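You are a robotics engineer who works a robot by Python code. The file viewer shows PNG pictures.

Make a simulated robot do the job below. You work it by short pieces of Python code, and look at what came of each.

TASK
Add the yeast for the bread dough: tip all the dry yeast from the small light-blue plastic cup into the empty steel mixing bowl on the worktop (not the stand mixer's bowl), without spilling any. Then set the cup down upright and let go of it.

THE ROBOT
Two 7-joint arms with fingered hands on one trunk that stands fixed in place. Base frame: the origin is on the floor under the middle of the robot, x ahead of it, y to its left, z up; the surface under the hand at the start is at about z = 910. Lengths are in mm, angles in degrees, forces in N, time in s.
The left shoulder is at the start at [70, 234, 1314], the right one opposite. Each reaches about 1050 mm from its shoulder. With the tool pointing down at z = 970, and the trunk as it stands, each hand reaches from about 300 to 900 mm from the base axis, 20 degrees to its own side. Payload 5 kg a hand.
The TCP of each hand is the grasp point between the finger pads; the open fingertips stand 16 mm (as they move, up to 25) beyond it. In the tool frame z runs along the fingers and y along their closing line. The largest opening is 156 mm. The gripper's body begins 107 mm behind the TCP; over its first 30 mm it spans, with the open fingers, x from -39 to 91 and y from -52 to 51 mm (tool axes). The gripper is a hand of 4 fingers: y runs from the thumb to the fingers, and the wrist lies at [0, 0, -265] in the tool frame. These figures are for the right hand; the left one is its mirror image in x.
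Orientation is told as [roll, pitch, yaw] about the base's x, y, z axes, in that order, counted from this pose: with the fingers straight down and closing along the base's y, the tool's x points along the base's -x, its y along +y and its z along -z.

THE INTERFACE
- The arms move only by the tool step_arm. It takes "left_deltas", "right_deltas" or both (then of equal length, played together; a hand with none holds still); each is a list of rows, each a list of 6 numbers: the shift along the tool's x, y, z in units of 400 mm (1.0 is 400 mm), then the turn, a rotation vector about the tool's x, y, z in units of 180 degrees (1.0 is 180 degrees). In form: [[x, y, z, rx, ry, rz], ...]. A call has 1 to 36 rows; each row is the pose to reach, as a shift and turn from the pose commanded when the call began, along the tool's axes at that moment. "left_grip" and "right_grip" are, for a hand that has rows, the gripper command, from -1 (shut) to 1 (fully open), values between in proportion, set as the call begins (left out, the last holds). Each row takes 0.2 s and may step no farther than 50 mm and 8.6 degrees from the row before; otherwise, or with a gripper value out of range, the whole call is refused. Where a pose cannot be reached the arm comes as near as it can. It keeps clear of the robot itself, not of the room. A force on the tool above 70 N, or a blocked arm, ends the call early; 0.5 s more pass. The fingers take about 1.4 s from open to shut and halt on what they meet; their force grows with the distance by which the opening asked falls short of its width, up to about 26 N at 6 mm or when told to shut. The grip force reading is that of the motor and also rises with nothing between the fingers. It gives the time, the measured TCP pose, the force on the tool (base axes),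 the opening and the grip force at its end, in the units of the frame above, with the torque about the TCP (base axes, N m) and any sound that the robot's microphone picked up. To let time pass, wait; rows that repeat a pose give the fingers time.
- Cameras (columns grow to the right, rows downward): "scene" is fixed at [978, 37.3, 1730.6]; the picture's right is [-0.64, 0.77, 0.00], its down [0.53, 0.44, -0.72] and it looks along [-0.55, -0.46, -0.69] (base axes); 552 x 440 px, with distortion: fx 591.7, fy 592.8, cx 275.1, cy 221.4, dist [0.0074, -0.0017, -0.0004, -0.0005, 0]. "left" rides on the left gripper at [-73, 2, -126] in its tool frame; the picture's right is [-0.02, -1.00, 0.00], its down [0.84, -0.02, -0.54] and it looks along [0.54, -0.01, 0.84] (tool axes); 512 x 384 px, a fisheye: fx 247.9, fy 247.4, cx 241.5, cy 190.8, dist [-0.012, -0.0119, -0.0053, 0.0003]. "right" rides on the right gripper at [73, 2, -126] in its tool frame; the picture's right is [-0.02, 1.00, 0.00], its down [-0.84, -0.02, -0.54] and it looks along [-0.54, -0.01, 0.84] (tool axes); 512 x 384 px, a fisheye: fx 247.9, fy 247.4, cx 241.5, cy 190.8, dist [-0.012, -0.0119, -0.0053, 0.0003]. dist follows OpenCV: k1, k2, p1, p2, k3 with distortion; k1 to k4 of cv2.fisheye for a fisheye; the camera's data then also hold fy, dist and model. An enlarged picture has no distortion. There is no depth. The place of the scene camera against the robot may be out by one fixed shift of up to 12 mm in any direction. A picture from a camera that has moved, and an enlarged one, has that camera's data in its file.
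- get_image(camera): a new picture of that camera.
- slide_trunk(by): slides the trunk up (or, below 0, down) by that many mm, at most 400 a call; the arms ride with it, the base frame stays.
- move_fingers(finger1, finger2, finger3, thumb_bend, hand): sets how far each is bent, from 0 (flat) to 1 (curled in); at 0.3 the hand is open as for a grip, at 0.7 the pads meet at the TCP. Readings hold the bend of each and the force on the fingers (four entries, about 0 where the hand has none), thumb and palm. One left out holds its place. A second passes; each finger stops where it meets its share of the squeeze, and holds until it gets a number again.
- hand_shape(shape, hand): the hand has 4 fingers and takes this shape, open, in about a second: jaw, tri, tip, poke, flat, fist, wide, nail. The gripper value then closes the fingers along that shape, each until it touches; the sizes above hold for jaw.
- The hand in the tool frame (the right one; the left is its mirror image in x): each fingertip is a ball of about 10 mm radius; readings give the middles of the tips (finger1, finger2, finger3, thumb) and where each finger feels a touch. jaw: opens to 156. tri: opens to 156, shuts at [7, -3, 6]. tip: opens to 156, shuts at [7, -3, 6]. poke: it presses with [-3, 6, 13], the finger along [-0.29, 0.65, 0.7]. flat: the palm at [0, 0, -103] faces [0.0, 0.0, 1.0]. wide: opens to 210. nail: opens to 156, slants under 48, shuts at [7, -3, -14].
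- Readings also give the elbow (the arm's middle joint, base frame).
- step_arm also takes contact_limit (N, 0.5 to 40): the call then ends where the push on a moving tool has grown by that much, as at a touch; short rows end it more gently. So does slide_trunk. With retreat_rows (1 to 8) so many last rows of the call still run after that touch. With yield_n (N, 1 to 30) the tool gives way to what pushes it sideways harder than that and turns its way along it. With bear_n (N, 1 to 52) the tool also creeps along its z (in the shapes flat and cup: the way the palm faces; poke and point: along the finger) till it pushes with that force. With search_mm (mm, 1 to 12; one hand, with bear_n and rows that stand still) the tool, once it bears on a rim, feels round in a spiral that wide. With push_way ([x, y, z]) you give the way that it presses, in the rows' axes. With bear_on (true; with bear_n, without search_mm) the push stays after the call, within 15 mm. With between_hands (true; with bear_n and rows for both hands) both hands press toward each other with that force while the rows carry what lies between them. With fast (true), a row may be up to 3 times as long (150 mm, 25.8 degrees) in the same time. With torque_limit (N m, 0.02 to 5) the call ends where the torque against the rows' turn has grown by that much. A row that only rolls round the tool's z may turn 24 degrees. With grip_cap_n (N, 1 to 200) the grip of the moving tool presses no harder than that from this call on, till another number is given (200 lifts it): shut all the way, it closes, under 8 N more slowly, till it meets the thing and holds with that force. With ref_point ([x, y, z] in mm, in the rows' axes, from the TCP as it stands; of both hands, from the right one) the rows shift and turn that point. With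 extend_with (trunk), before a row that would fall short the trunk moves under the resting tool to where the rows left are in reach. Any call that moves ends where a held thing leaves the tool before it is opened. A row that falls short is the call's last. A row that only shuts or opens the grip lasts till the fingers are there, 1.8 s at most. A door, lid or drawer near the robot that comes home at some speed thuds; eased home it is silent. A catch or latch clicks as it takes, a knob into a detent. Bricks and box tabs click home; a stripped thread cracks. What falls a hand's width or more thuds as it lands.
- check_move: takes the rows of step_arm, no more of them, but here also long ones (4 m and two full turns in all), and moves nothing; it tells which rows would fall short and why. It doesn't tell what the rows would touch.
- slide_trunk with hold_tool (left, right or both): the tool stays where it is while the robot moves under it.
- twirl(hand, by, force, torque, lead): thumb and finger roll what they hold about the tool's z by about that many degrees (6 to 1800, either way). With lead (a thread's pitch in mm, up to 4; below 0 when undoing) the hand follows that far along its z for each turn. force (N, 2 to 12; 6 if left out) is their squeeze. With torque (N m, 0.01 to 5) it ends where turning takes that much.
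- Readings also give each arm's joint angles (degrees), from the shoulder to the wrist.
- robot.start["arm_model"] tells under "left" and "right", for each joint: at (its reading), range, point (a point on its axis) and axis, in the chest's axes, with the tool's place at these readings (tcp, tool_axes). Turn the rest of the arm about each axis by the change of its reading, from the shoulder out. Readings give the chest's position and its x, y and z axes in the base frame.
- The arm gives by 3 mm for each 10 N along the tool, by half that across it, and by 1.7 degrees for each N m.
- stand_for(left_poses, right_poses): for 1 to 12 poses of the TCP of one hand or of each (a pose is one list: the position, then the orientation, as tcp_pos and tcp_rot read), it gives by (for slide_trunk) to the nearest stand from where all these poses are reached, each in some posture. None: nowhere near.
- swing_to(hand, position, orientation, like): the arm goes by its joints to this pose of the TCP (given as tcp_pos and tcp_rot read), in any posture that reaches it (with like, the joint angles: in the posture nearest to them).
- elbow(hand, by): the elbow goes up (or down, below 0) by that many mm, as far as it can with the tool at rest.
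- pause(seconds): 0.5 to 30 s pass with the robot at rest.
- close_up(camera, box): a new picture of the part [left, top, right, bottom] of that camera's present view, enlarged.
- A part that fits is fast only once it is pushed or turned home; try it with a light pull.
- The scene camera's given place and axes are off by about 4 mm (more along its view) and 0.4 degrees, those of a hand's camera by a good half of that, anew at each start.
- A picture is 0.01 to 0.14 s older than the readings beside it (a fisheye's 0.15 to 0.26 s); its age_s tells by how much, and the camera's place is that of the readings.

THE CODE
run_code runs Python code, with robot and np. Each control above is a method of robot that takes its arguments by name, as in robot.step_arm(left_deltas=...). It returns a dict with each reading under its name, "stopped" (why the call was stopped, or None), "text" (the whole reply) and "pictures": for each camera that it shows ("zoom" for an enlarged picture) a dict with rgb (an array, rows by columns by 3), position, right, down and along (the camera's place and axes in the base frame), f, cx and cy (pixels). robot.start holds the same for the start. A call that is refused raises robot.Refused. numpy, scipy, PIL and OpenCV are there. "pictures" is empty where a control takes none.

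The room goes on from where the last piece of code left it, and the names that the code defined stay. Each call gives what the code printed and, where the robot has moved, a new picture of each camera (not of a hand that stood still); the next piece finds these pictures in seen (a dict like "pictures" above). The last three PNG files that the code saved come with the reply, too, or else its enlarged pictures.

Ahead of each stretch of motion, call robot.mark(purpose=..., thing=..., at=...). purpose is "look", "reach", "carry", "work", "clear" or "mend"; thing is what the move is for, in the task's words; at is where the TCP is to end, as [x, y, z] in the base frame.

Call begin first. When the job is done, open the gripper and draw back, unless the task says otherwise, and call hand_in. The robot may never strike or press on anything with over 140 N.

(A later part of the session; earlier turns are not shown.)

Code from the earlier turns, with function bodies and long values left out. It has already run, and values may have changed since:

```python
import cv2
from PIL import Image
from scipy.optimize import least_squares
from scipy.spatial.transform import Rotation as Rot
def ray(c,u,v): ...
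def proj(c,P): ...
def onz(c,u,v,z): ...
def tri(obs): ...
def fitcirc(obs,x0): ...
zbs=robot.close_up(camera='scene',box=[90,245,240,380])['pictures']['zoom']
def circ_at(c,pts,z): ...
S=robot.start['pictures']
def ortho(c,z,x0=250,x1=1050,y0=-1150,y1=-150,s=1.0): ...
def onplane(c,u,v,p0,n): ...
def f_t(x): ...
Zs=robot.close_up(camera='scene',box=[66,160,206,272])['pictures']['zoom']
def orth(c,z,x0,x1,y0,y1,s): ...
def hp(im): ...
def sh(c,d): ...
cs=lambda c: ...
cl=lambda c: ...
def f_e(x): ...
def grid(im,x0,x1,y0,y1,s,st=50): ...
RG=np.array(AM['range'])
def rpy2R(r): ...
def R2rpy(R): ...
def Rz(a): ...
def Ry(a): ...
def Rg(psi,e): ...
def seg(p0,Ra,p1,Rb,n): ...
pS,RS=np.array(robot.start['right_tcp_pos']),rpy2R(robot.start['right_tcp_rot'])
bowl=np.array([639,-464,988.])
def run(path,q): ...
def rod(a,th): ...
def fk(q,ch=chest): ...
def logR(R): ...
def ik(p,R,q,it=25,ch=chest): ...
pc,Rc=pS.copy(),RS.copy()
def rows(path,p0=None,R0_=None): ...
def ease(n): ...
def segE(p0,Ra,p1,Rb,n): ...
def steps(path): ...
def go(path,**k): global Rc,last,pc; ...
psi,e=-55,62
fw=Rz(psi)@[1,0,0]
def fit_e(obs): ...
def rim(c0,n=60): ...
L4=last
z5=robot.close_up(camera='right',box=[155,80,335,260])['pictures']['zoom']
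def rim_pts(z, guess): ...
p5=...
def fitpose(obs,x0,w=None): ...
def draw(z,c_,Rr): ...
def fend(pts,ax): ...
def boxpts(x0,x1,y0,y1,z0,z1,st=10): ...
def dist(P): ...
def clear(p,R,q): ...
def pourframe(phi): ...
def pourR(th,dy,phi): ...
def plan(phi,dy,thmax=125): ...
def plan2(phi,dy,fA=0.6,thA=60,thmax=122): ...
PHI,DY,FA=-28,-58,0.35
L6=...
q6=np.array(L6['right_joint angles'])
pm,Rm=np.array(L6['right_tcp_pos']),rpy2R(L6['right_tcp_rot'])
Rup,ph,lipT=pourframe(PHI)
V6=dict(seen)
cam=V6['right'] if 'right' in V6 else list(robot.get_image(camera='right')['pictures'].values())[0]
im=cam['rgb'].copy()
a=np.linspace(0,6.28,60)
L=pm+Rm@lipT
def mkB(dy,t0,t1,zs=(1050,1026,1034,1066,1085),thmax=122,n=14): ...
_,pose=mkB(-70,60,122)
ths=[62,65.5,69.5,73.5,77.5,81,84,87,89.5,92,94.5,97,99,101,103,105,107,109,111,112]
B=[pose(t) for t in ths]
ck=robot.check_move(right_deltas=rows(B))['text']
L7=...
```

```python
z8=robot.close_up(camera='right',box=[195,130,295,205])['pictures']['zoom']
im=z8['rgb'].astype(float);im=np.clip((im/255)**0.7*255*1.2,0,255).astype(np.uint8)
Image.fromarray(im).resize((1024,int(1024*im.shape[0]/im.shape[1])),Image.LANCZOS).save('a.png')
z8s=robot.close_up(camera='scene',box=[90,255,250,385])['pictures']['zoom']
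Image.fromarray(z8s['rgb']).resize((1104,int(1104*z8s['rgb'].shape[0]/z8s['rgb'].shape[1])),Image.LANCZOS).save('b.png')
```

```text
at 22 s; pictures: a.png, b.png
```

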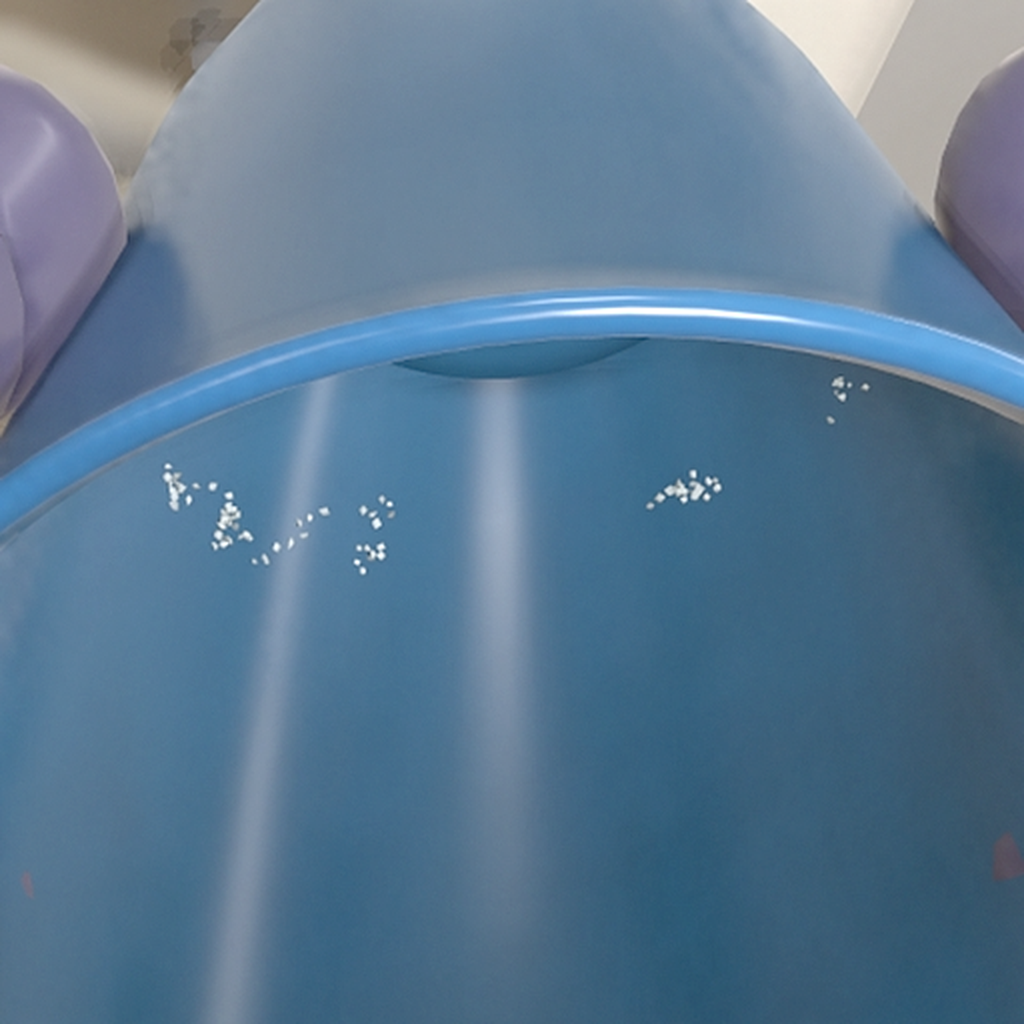

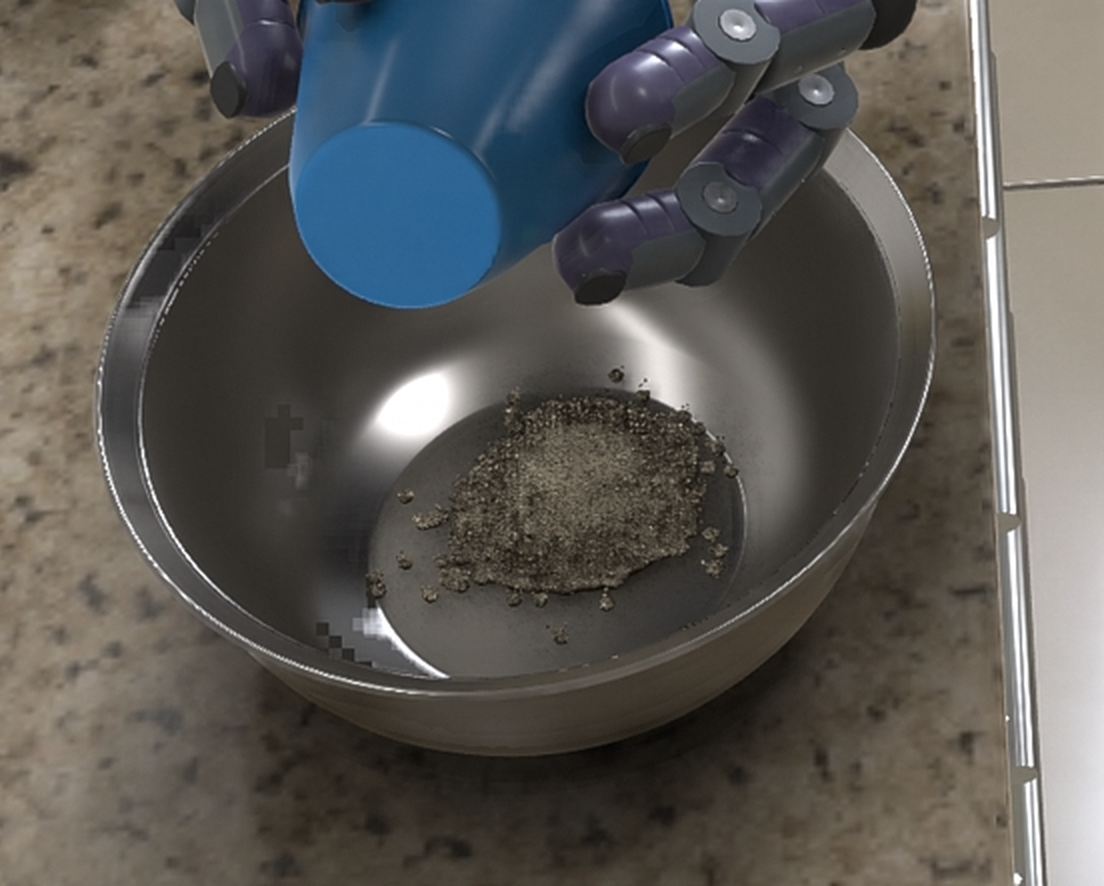

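```python
z9=robot.close_up(camera='right',box=[155,80,335,260])['pictures']['zoom']
z9l=robot.close_up(camera='left',box=[375,45,450,135])['pictures']['zoom']
z9s=robot.close_up(camera='scene',box=[110,220,210,310])['pictures']['zoom']
p7,R7=np.array(L7['right_tcp_pos']),rpy2R(L7['right_tcp_rot'])
p4,R4=np.array(L4['right_tcp_pos']),rpy2R(L4['right_tcp_rot'])
def to4(c,p,R):
    M=R4@R.T;c=dict(c);c['position']=p4+M@(np.array(c['position'])-p)
    for k in ('right','down','along'):c[k]=M@np.array(c[k])
    return c
c_,Rr,r_=fitpose([(z5,p5)],[555,-690,1092,-0.2,-0.15])
def draw2(z,c_,Rr,h=70,rb=18):
    im=z['rgb'].copy()
    for u,v in proj(z,c_+rim(np.zeros(3))@Rr.T):cv2.circle(im,(int(round(u)),int(round(v))),1,(255,0,0),-1)
    a=np.linspace(0,2*np.pi,30)
    for u,v in proj(z,c_+np.c_[rb*np.cos(a),rb*np.sin(a),0*a-h]@Rr.T):cv2.circle(im,(int(round(u)),int(round(v))),1,(0,255,0),-1)
    return cv2.resize(im,(int(im.shape[1]*512/im.shape[0]),512))
Image.fromarray(np.hstack([draw2(to4(z9,p7,R7),c_,Rr),draw2(to4(cs(z9s),p7,R7),c_,Rr),draw2(to4(z9l,p7,R7),c_,Rr)])).save('a.png')
Image.fromarray(z9l['rgb']).save('b.png');Image.fromarray(z9s['rgb']).save('c.png')
```

```text
at 22 s; pictures: a.png, b.png, c.png
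```

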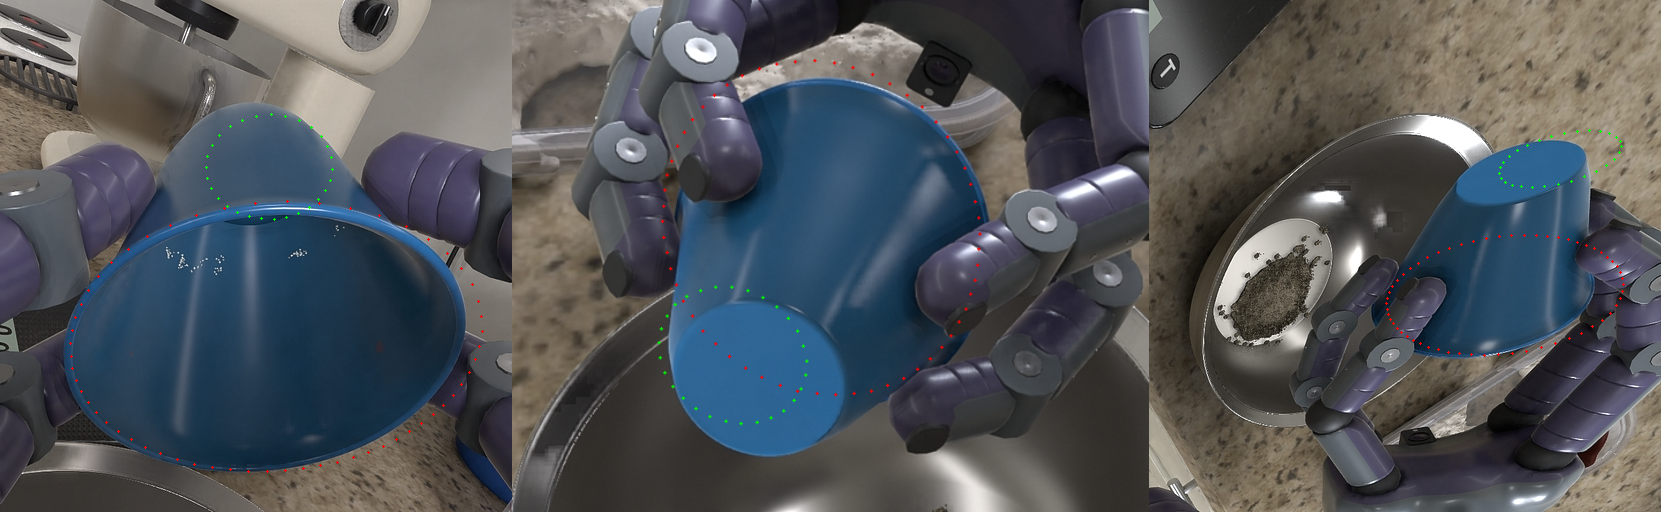

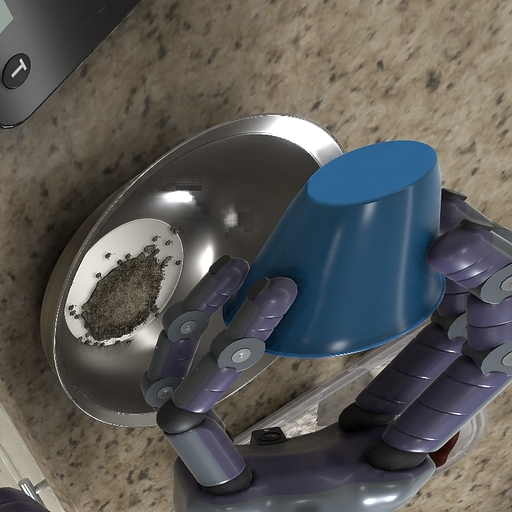

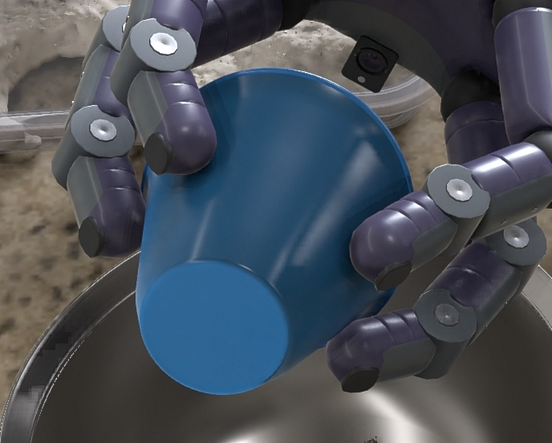

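```python
def totool(c,p,R):
    c=dict(c);c['position']=R.T@(np.array(c['position'])-p)
    for k in ('right','down','along'):c[k]=R.T@np.array(c[k])
    return c
def handcam(c):
    c=dict(c);c['position']=np.array([73,2,-126.]);c['right']=np.array([-0.0239,0.9997,0]);c['down']=np.array([-0.8385,-0.0198,-0.5445]);c['along']=np.array([-0.5443,-0.0134,0.8387]);return c
print(totool(z9,p7,R7)['position'],totool(z5,p4,R4)['position'],totool(S['right'],pS,RS)['position'])
p9=[(64,348),(80,294),(125,248),(190,216),(270,204),(350,215),(415,245),(453,287),(465,328),(451,375),(410,419),(345,455),(260,471),(180,462),(115,432),(76,392)]
s_rim=[(205,88),(240,72),(275,68),(320,77),(365,104),(398,145),(414,190),(141,185),(394,288),(378,310)]
s_base=[(139,320),(150,285),(180,265),(210,260),(250,269),(278,293),(290,330),(281,364),(257,387),(222,394),(180,383),(150,355)]
l_rim=[(270,352),(315,358),(360,349),(405,330),(435,305),(447,280),(224,305)]
l_base=[(307,187),(322,167),(360,148),(405,140),(430,145),(438,159),(425,178),(390,196),(345,206),(318,202)]
Hc,Sc,Lc=handcam(z9),totool(cs(z9s),p7,R7),totool(z9l,p7,R7)
def model(x):
    Rr=Rot.from_rotvec([x[3],x[4],0]).as_matrix()@Rg(psi,72).T;return x[:3],Rr
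def f(x):
    c0,Rr=model(x);n=Rr[:,2];res=[]
    def ring(c,pts,cen,s):
        for u,v in pts:
            d=Rr.T@(onplane(c,u,v,cen,n)-cen);a=np.arctan2(d[1],d[0])
            res.append(np.linalg.norm(d)-s*(44.4-2.4*np.cos(2*a)-1.6*np.sin(2*a)))
    ring(Hc,p9,c0,x[13])
    for c,o,a,b in ((Sc,x[7:10],s_rim,s_base),(Lc,x[10:13],l_rim,l_base)):
        ring(c,a,c0+o,x[13]);ring(c,b,c0+o-n*x[5],x[6]/44.4)
    return np.r_[res,x[7:13]*0.1,(x[13]-1)*20]
s=least_squares(f,[-10,4,-20,0,0,70,20,0,0,0,0,0,0,1]);c0,Rr=model(s.x)
print(s.x.round(2),s.fun.round(1));print('axis',Rr[:,2].round(3),'base',(c0-Rr[:,2]*s.x[5]).round(1))
```

```text
[  71.42362264    1.48848137 -124.43303642] [  73.56049804    3.69091841 -126.71653503] [  72.58248485    2.57293598 -127.3268742 ]
[-8.520e+00  3.550e+00 -2.094e+01  2.000e-02 -2.000e-02  6.928e+01
  2.096e+01  2.640e+00 -4.130e+00  7.110e+00 -9.730e+00 -4.900e+00
 -1.700e+00  9.700e-01] [ 0.6  1.   0.9  0.7  0.  -0.9 -1.2 -0.9  0.   0.7  0.8  1.   0.3 -1.1
 -1.5 -0.2 -0.6 -0.   0.3  0.4  0.3  0.2  0.2  1.2 -0.7 -0.4  1.2  0.6
 -1.2 -1.7 -0.5  0.8  1.2  0.7 -0.1 -1.1 -0.7  0.5 -0.1  1.4 -0.4 -1.4
 -1.1  1.  -0.4  0.1 -1.2 -0.6  1.   1.1  0.2 -0.5 -0.7  0.9  1.   0.3
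 -0.4  0.7 -1.  -0.5 -0.2 -0.6]
axis [-0.288  0.015 -0.958] base [11.4  2.5 45.4]
at 22 s; pictures: none, as the robot has not moved
```

```python
cT2=np.array([-0.295,0.008,-0.955]);cT2/=np.linalg.norm(cT2);baseT=np.array([11.5,2.5,46.])
def Rupright(ps_):
    R=Rg(ps_,73);a=R@cT2;v=np.cross(a,[0,0,1]);return Rot.from_rotvec(v).as_matrix()@R
q7=np.array(L7['right_joint angles'])
from scipy.interpolate import PchipInterpolator
def retpath(place,ps_,n=24):
    Rp=Rupright(ps_);pp=np.r_[place,910+18]-Rp@baseT
    rv=Rot.from_matrix(Rp@Rc.T).as_rotvec()
    m1=pc+[0,0,0];m2=np.r_[pc[:2]*0.3+pp[:2]*0.7,1072];m3=np.r_[pc[:2]*0.03+pp[:2]*0.97,1025]
    ip=PchipInterpolator([0,0.3,0.68,0.85,1],[pc,pc*0.85+pp*0.15+[0,0,17],m2,m3,pp])
    out=[]
    for t in ease(n):
        s=np.clip(t/0.88,0,1);s=s*0.7+0.3*(3*s*s-2*s**3)
        out.append((ip(t),Rot.from_rotvec(rv*s).as_matrix()@Rc))
    return out
for place in ([695,-635],):
  for ps_ in (-75,-60,-45,-30,-15):
    P=retpath(place,ps_);Q,E=run(P,q7);C=np.array([clear(p,R,q) for (p,R),q in zip(P,Q)])
    print(place,ps_,round(E,3),Q[-1].round(),np.minimum(Q-RG[:,0],RG[:,1]-Q).min(0).round(),np.linalg.norm(np.diff(np.vstack([q7,Q]),axis=0),axis=1).sum().round(),C[:-3].min(0).round(),C[:-3].argmin(0),C[-1].round(),steps(P))
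```

```text
[695, -635] -75 0.0 [-65. 125.  32.  57. -73.  62. 160.] [ 1. 22. 98. 44. 86. 47.  4.] 157.0 [42. 31. 79. 45.] [ 0 15  0  0] [ 39.  13. 178. 212.] (np.float64(22.9), np.float64(8.3))
[695, -635] -60 0.0 [-61. 122.  29.  61. -72.  57. 145.] [  5.  25. 106.  44.  89.  51.  18.] 135.0 [42. 31. 79. 44.] [ 0 15  0  0] [ 35.  13. 178. 212.] (np.float64(23.0), np.float64(8.6))
[695, -635] -45 0.0 [-57. 121.  23.  63. -66.  52. 127.] [  9.  26. 116.  44.  95.  54.  31.] 121.0 [27. 32. 78. 43.] [20 15  0  0] [ 22.  13. 179. 212.] (np.float64(23.1), np.float64(9.0))
[695, -635] -30 0.0 [-53. 122.  13.  64. -54.  46. 106.] [ 13.  25. 127.  44. 108.  57.  38.] 118.0 [14. 31. 77. 41.] [20 16  0  1] [  8.  13. 181. 212.] (np.float64(23.1), np.float64(9.4))
[695, -635] -15 0.0 [-50. 126.   1.  65. -35.  42.  80.] [ 16.  20. 130.  44. 127.  58.  39.] 148.0 [ 8. 31. 76. 38.] [20 16  0  2] [  3.  13. 186. 213.] (np.float64(23.2), np.float64(9.9))
at 22 s; pictures: none, as the robot has not moved
```

```python
place=[697,-633];P=retpath(place,-60,n=26)
ck=robot.check_move(right_deltas=rows(P))['text'];print(ck,steps(P))
if 'every row is in reach' in ck:
    robot.mark(purpose='carry',thing='small light-blue plastic cup',at=(P[-1][0]-[0,0,18]).round().tolist())
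    go(P);L10=last
    z10=robot.close_up(camera='right',box=[155,80,335,260])['pictures']['zoom']
    u,v=proj(cs(S['scene']),[697,-633,960])[0];u=int(u);v=int(v)
    z10s=robot.close_up(camera='scene',box=[max(0,u-60),v-65,max(0,u-60)+130,v+55])['pictures']['zoom']
```

```text
every row is in reach
right fingertips at the last pose, as now bent (base frame): [[711.0, -598.0, 964.0], [737.0, -631.0, 977.0], [670.0, -670.0, 977.0], [657.0, -629.0, 964.0]] (np.float64(20.8), np.float64(8.0))
steps 26 (np.float64(20.8), np.float64(8.0))
clock: 27.4
right_tcp_pos: [692.4, -630.6, 976.8]
right_tcp_rot: [0.3, -17.3, -59.8]
right_force: [0.5, 0.6, 0.1]
right_torque: [0.0, 0.03, 0.0]
right_width: 49.3
right_grasp_force: 8.0
right_shape: jaw
right_bend: [0.58, 0.55, 0.55, 0.59]
right_finger forces: [4.6, 6.0, 5.9, 0.0, 5.6, 0.0]
right_fingertips: [[22.3, 32.7, 6.3], [-22.8, 39.1, 5.5], [-21.7, -39.4, 6.4], [21.9, -29.1, 5.7]]
right_touch: [[16.7, 28.2, 3.9], [-19.9, 33.0, 2.7], [-21.2, -32.5, 3.0], [17.3, -23.8, 4.2]]
right_joint angles: [-59.0, 124.2, 23.7, 61.2, -68.4, 55.3, 144.6]
right_elbow: [262.1, -515.2, 1397.1]
right joints allow a turn about the tool's z of: [30.0, -310.0]
trunk travel left (down, up): [-700.0, 240.0]
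chest position: [1.1, -1.1, 1315.3]
chest axes: [[1.0, 0.0, -0.0004], [0.0, 1.0, 0.0001], [0.0004, -0.0001, 1.0]]
cmd [ 693.2 -632.2  975.3] [  0.5 -17.2 -60.1]
at 27 s; pictures: scene, right, 066_zoom.png, 067_zoom.png
```

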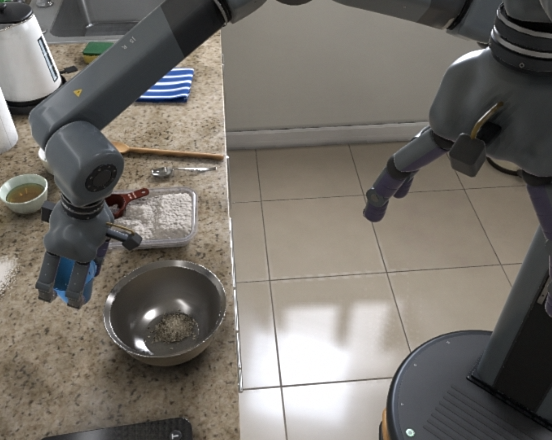

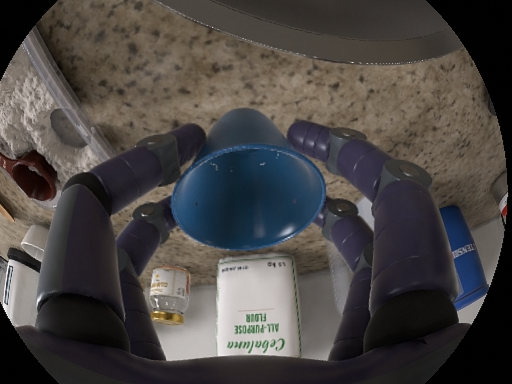

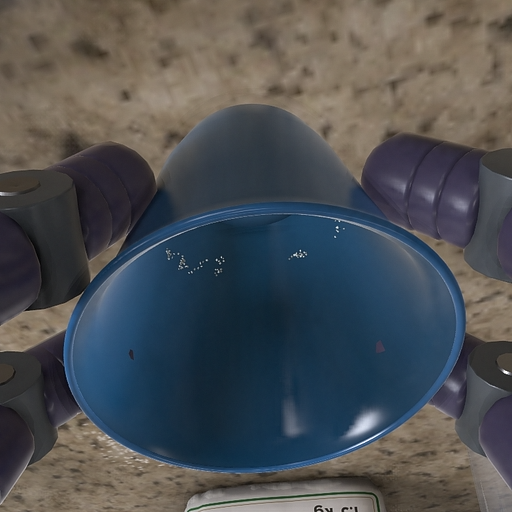

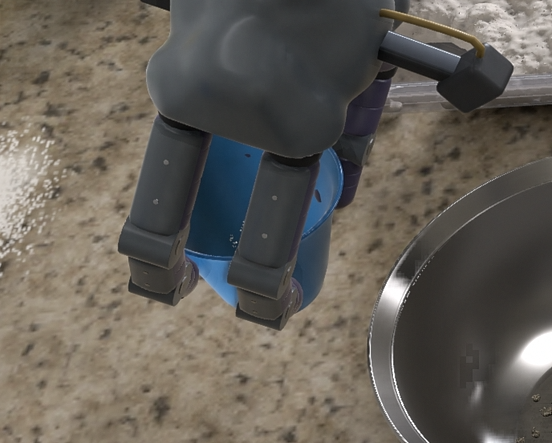

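```python
go([(pc-[0,0,d],Rc) for d in (4,8,11,13.5,15.5,17.5,19.5,21.5,23.5,25.5,27)],contact_limit=2.5)
L11=last
z11=robot.close_up(camera='right',box=[155,80,335,260])['pictures']['zoom']
```

```text
steps 11 (np.float64(4.0), np.float64(0.0))
clock: 29.5
right_tcp_pos: [691.6, -630.4, 959.8]
right_tcp_rot: [0.3, -17.3, -59.8]
right_force: [0.5, 0.1, 0.8]
right_torque: [0.01, 0.0, 0.01]
right_width: 49.3
right_grasp_force: 8.2
right_shape: jaw
right_bend: [0.58, 0.55, 0.55, 0.59]
right_finger forces: [5.0, 6.3, 6.4, 0.0, 5.6, 0.1]
right_fingertips: [[22.3, 32.7, 6.3], [-22.8, 39.1, 5.5], [-21.7, -39.4, 6.4], [21.9, -29.1, 5.7]]
right_touch: [[17.0, 27.4, 4.7], [-19.9, 32.5, 2.2], [-20.2, -31.5, 2.6], [16.2, -23.4, 5.7]]
right_joint angles: [-59.2, 126.5, 19.0, 61.0, -63.7, 52.0, 143.8]
right_elbow: [270.2, -508.7, 1399.8]
right joints allow a turn about the tool's z of: [30.0, -310.0]
trunk travel left (down, up): [-699.0, 241.0]
chest position: [0.2, 0.5, 1312.3]
chest axes: [[1.0, 0.0, -0.0001], [0.0, 1.0, 0.0002], [0.0001, -0.0002, 1.0]]
stopped in row 8 (right hand): the force on the tool changed by as much as was asked; the commanded pose now lies on the row's line, as far along as the tool got
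cmd [ 691.6 -630.4  959.8] [  0.3 -17.3 -59.8]
at 30 s; pictures: scene, right, 070_zoom.png
```

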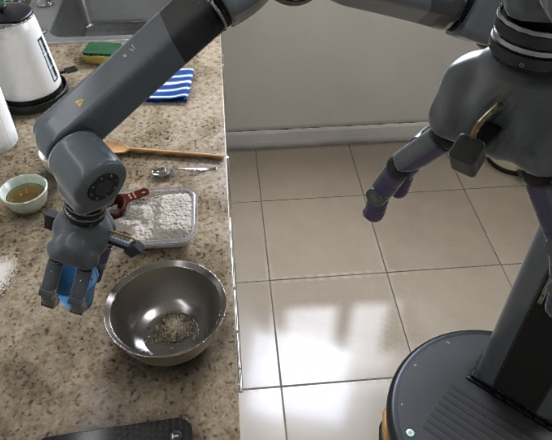

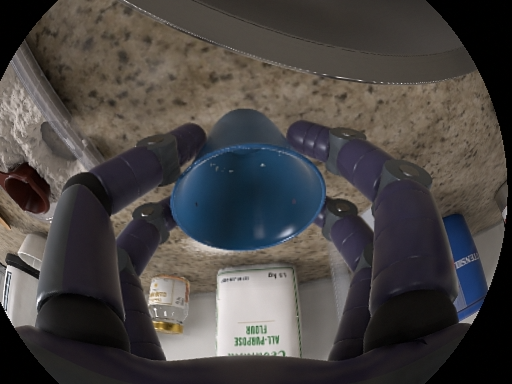

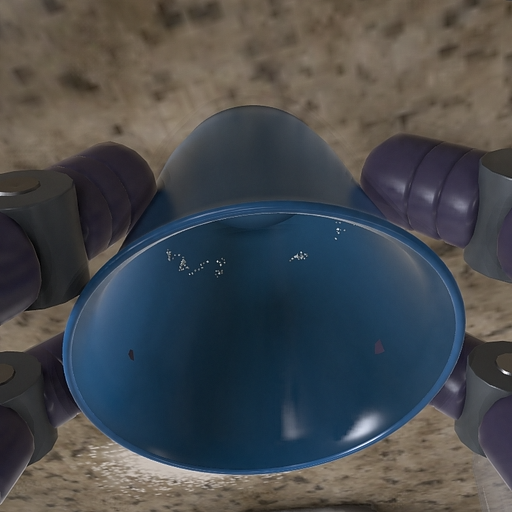

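```python
endp=pc-fw*60+[0,0,170]
robot.mark(purpose='clear',thing='small light-blue plastic cup',at=endp.round().tolist())
go([(pc,Rc)],right_grip=0.55)
if last['right_width']>110 and max(last['right_finger forces'])<0.6:
    p0=pc.copy()
    go([(p0+np.array([0,0,170.])*s-fw*60*s**1.5,Rc) for s in ease(8)])
    zA=robot.close_up(camera='right',box=[170,0,320,150])['pictures']['zoom']
    zB=robot.close_up(camera='scene',box=[20,170,260,390])['pictures']['zoom']
```

```text
steps 1 (np.float64(0.0), np.float64(0.0))
clock: 31.2
right_tcp_pos: [691.7, -630.5, 959.6]
right_tcp_rot: [0.3, -17.3, -59.8]
right_force: [0.6, -0.1, 0.7]
right_mean force: [-0.01, 0.1, 0.1]
right_torque: [-0.01, -0.01, 0.03]
right_width: 121.5
right_grasp_force: 0.1
right_shape: jaw
right_bend: [0.39, 0.39, 0.39, 0.39]
right_finger forces: [0.0, 0.1, 0.0, 0.1, 0.0, 0.1]
right_fingertips: [[21.9, 69.2, 6.8], [-21.4, 70.8, 5.5], [-22.3, -70.2, 6.3], [21.6, -69.1, 5.3]]
right_joint angles: [-59.3, 126.5, 19.1, 61.0, -63.7, 52.1, 143.8]
right_elbow: [270.2, -508.7, 1399.8]
right joints allow a turn about the tool's z of: [30.0, -310.0]
trunk travel left (down, up): [-699.0, 241.0]
chest position: [0.2, 0.4, 1312.3]
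chest axes: [[1.0, 0.0, -0.0002], [0.0, 1.0, 0.0002], [0.0002, -0.0002, 1.0]]
cmd [ 691.6 -630.4  959.8] [  0.3 -17.3 -59.8]
steps 8 (np.float64(29.9), np.float64(0.0))
clock: 33.3
right_tcp_pos: [656.8, -581.9, 1130.7]
right_tcp_rot: [0.4, -17.3, -59.9]
right_force: [0.3, 0.6, -0.3]
right_torque: [-0.01, 0.0, -0.01]
right_width: 121.5
right_grasp_force: 0.1
right_shape: jaw
right_bend: [0.39, 0.39, 0.39, 0.39]
right_finger forces: [0.0, 0.1, 0.1, 0.1, 0.0, 0.0]
right_fingertips: [[21.9, 69.2, 6.8], [-22.2, 69.7, 6.3], [-22.3, -70.2, 6.3], [21.6, -69.1, 5.3]]
right_joint angles: [-30.8, 124.3, 12.8, 75.9, -70.6, 67.9, 149.6]
right_elbow: [203.4, -519.1, 1473.3]
right joints allow a turn about the tool's z of: [20.0, -320.0]
trunk travel left (down, up): [-699.0, 241.0]
chest position: [0.1, 0.4, 1312.3]
chest axes: [[1.0, 0.0, -0.0001], [0.0, 1.0, 0.0002], [0.0001, -0.0002, 1.0]]
cmd [ 657.2 -581.3 1129.8] [  0.3 -17.3 -59.8]
at 33 s; pictures: scene, right, 074_zoom.png, 075_zoom.png
```

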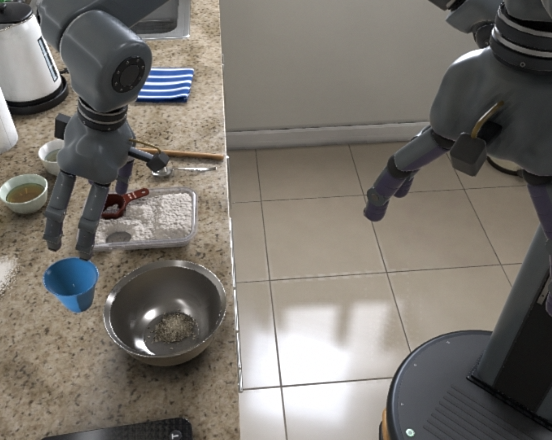

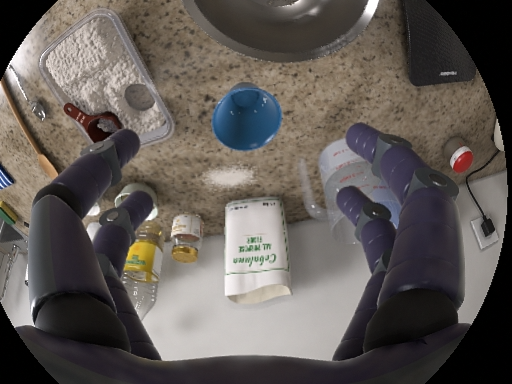

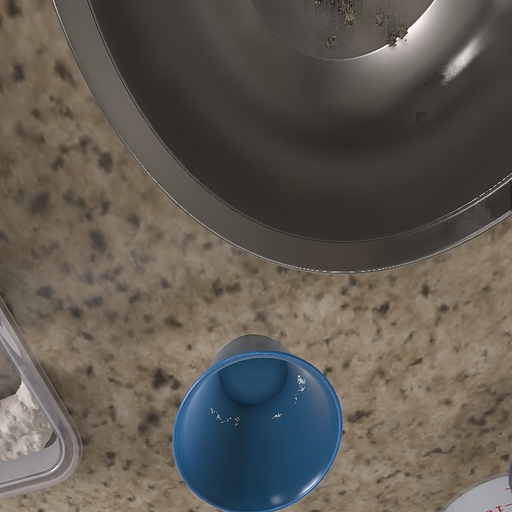

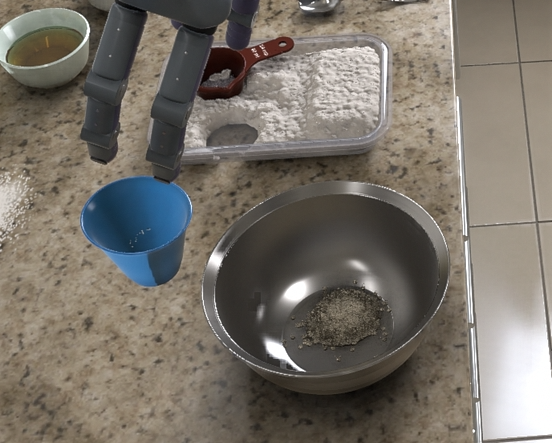

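```python
ZE=robot.close_up(camera='scene',box=[66,160,206,272])['pictures']['zoom']
zE=robot.close_up(camera='scene',box=[90,245,240,380])['pictures']['zoom']
Image.fromarray(np.vstack([np.hstack([Zs['rgb'],ZE['rgb']])[:, :1104],np.hstack([zbs['rgb'],zE['rgb']])[:, :1104]])).save('a.png')
```

```text
at 33 s; pictures: a.png
```

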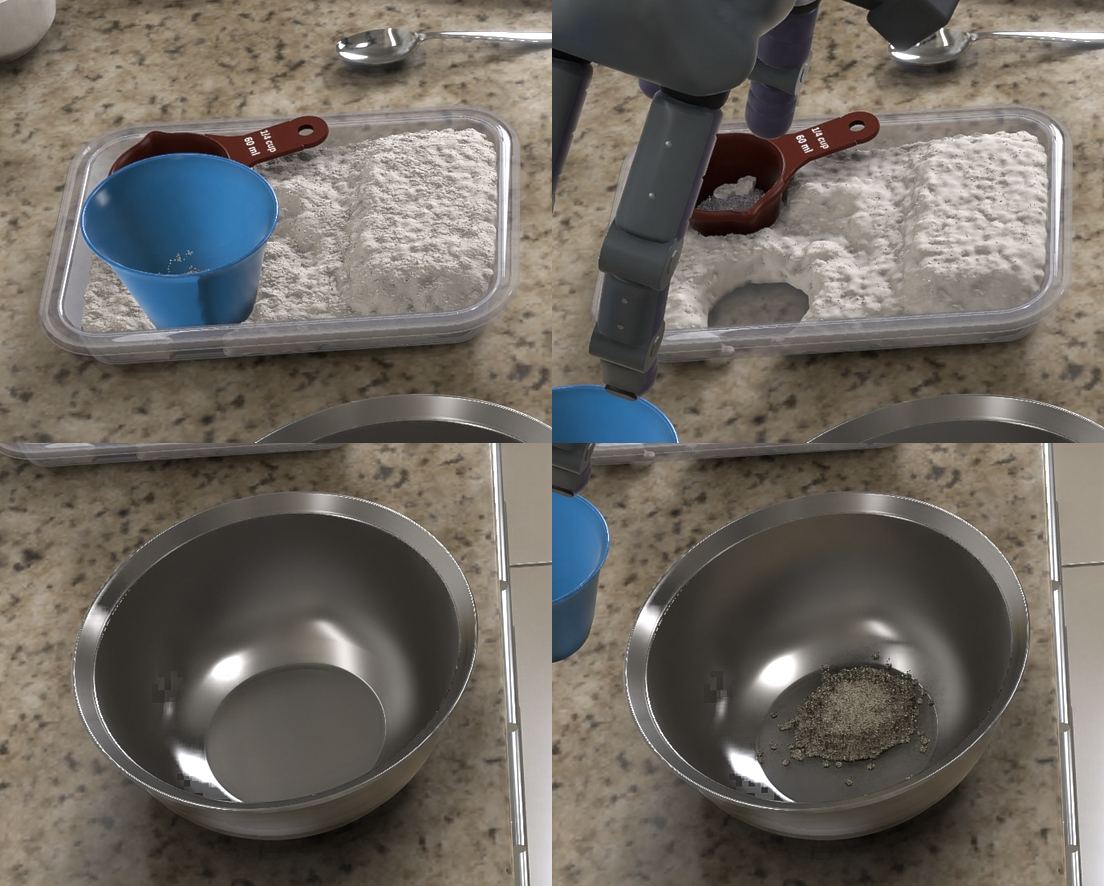

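Request:
hand_in()

```text
Handed in.
```

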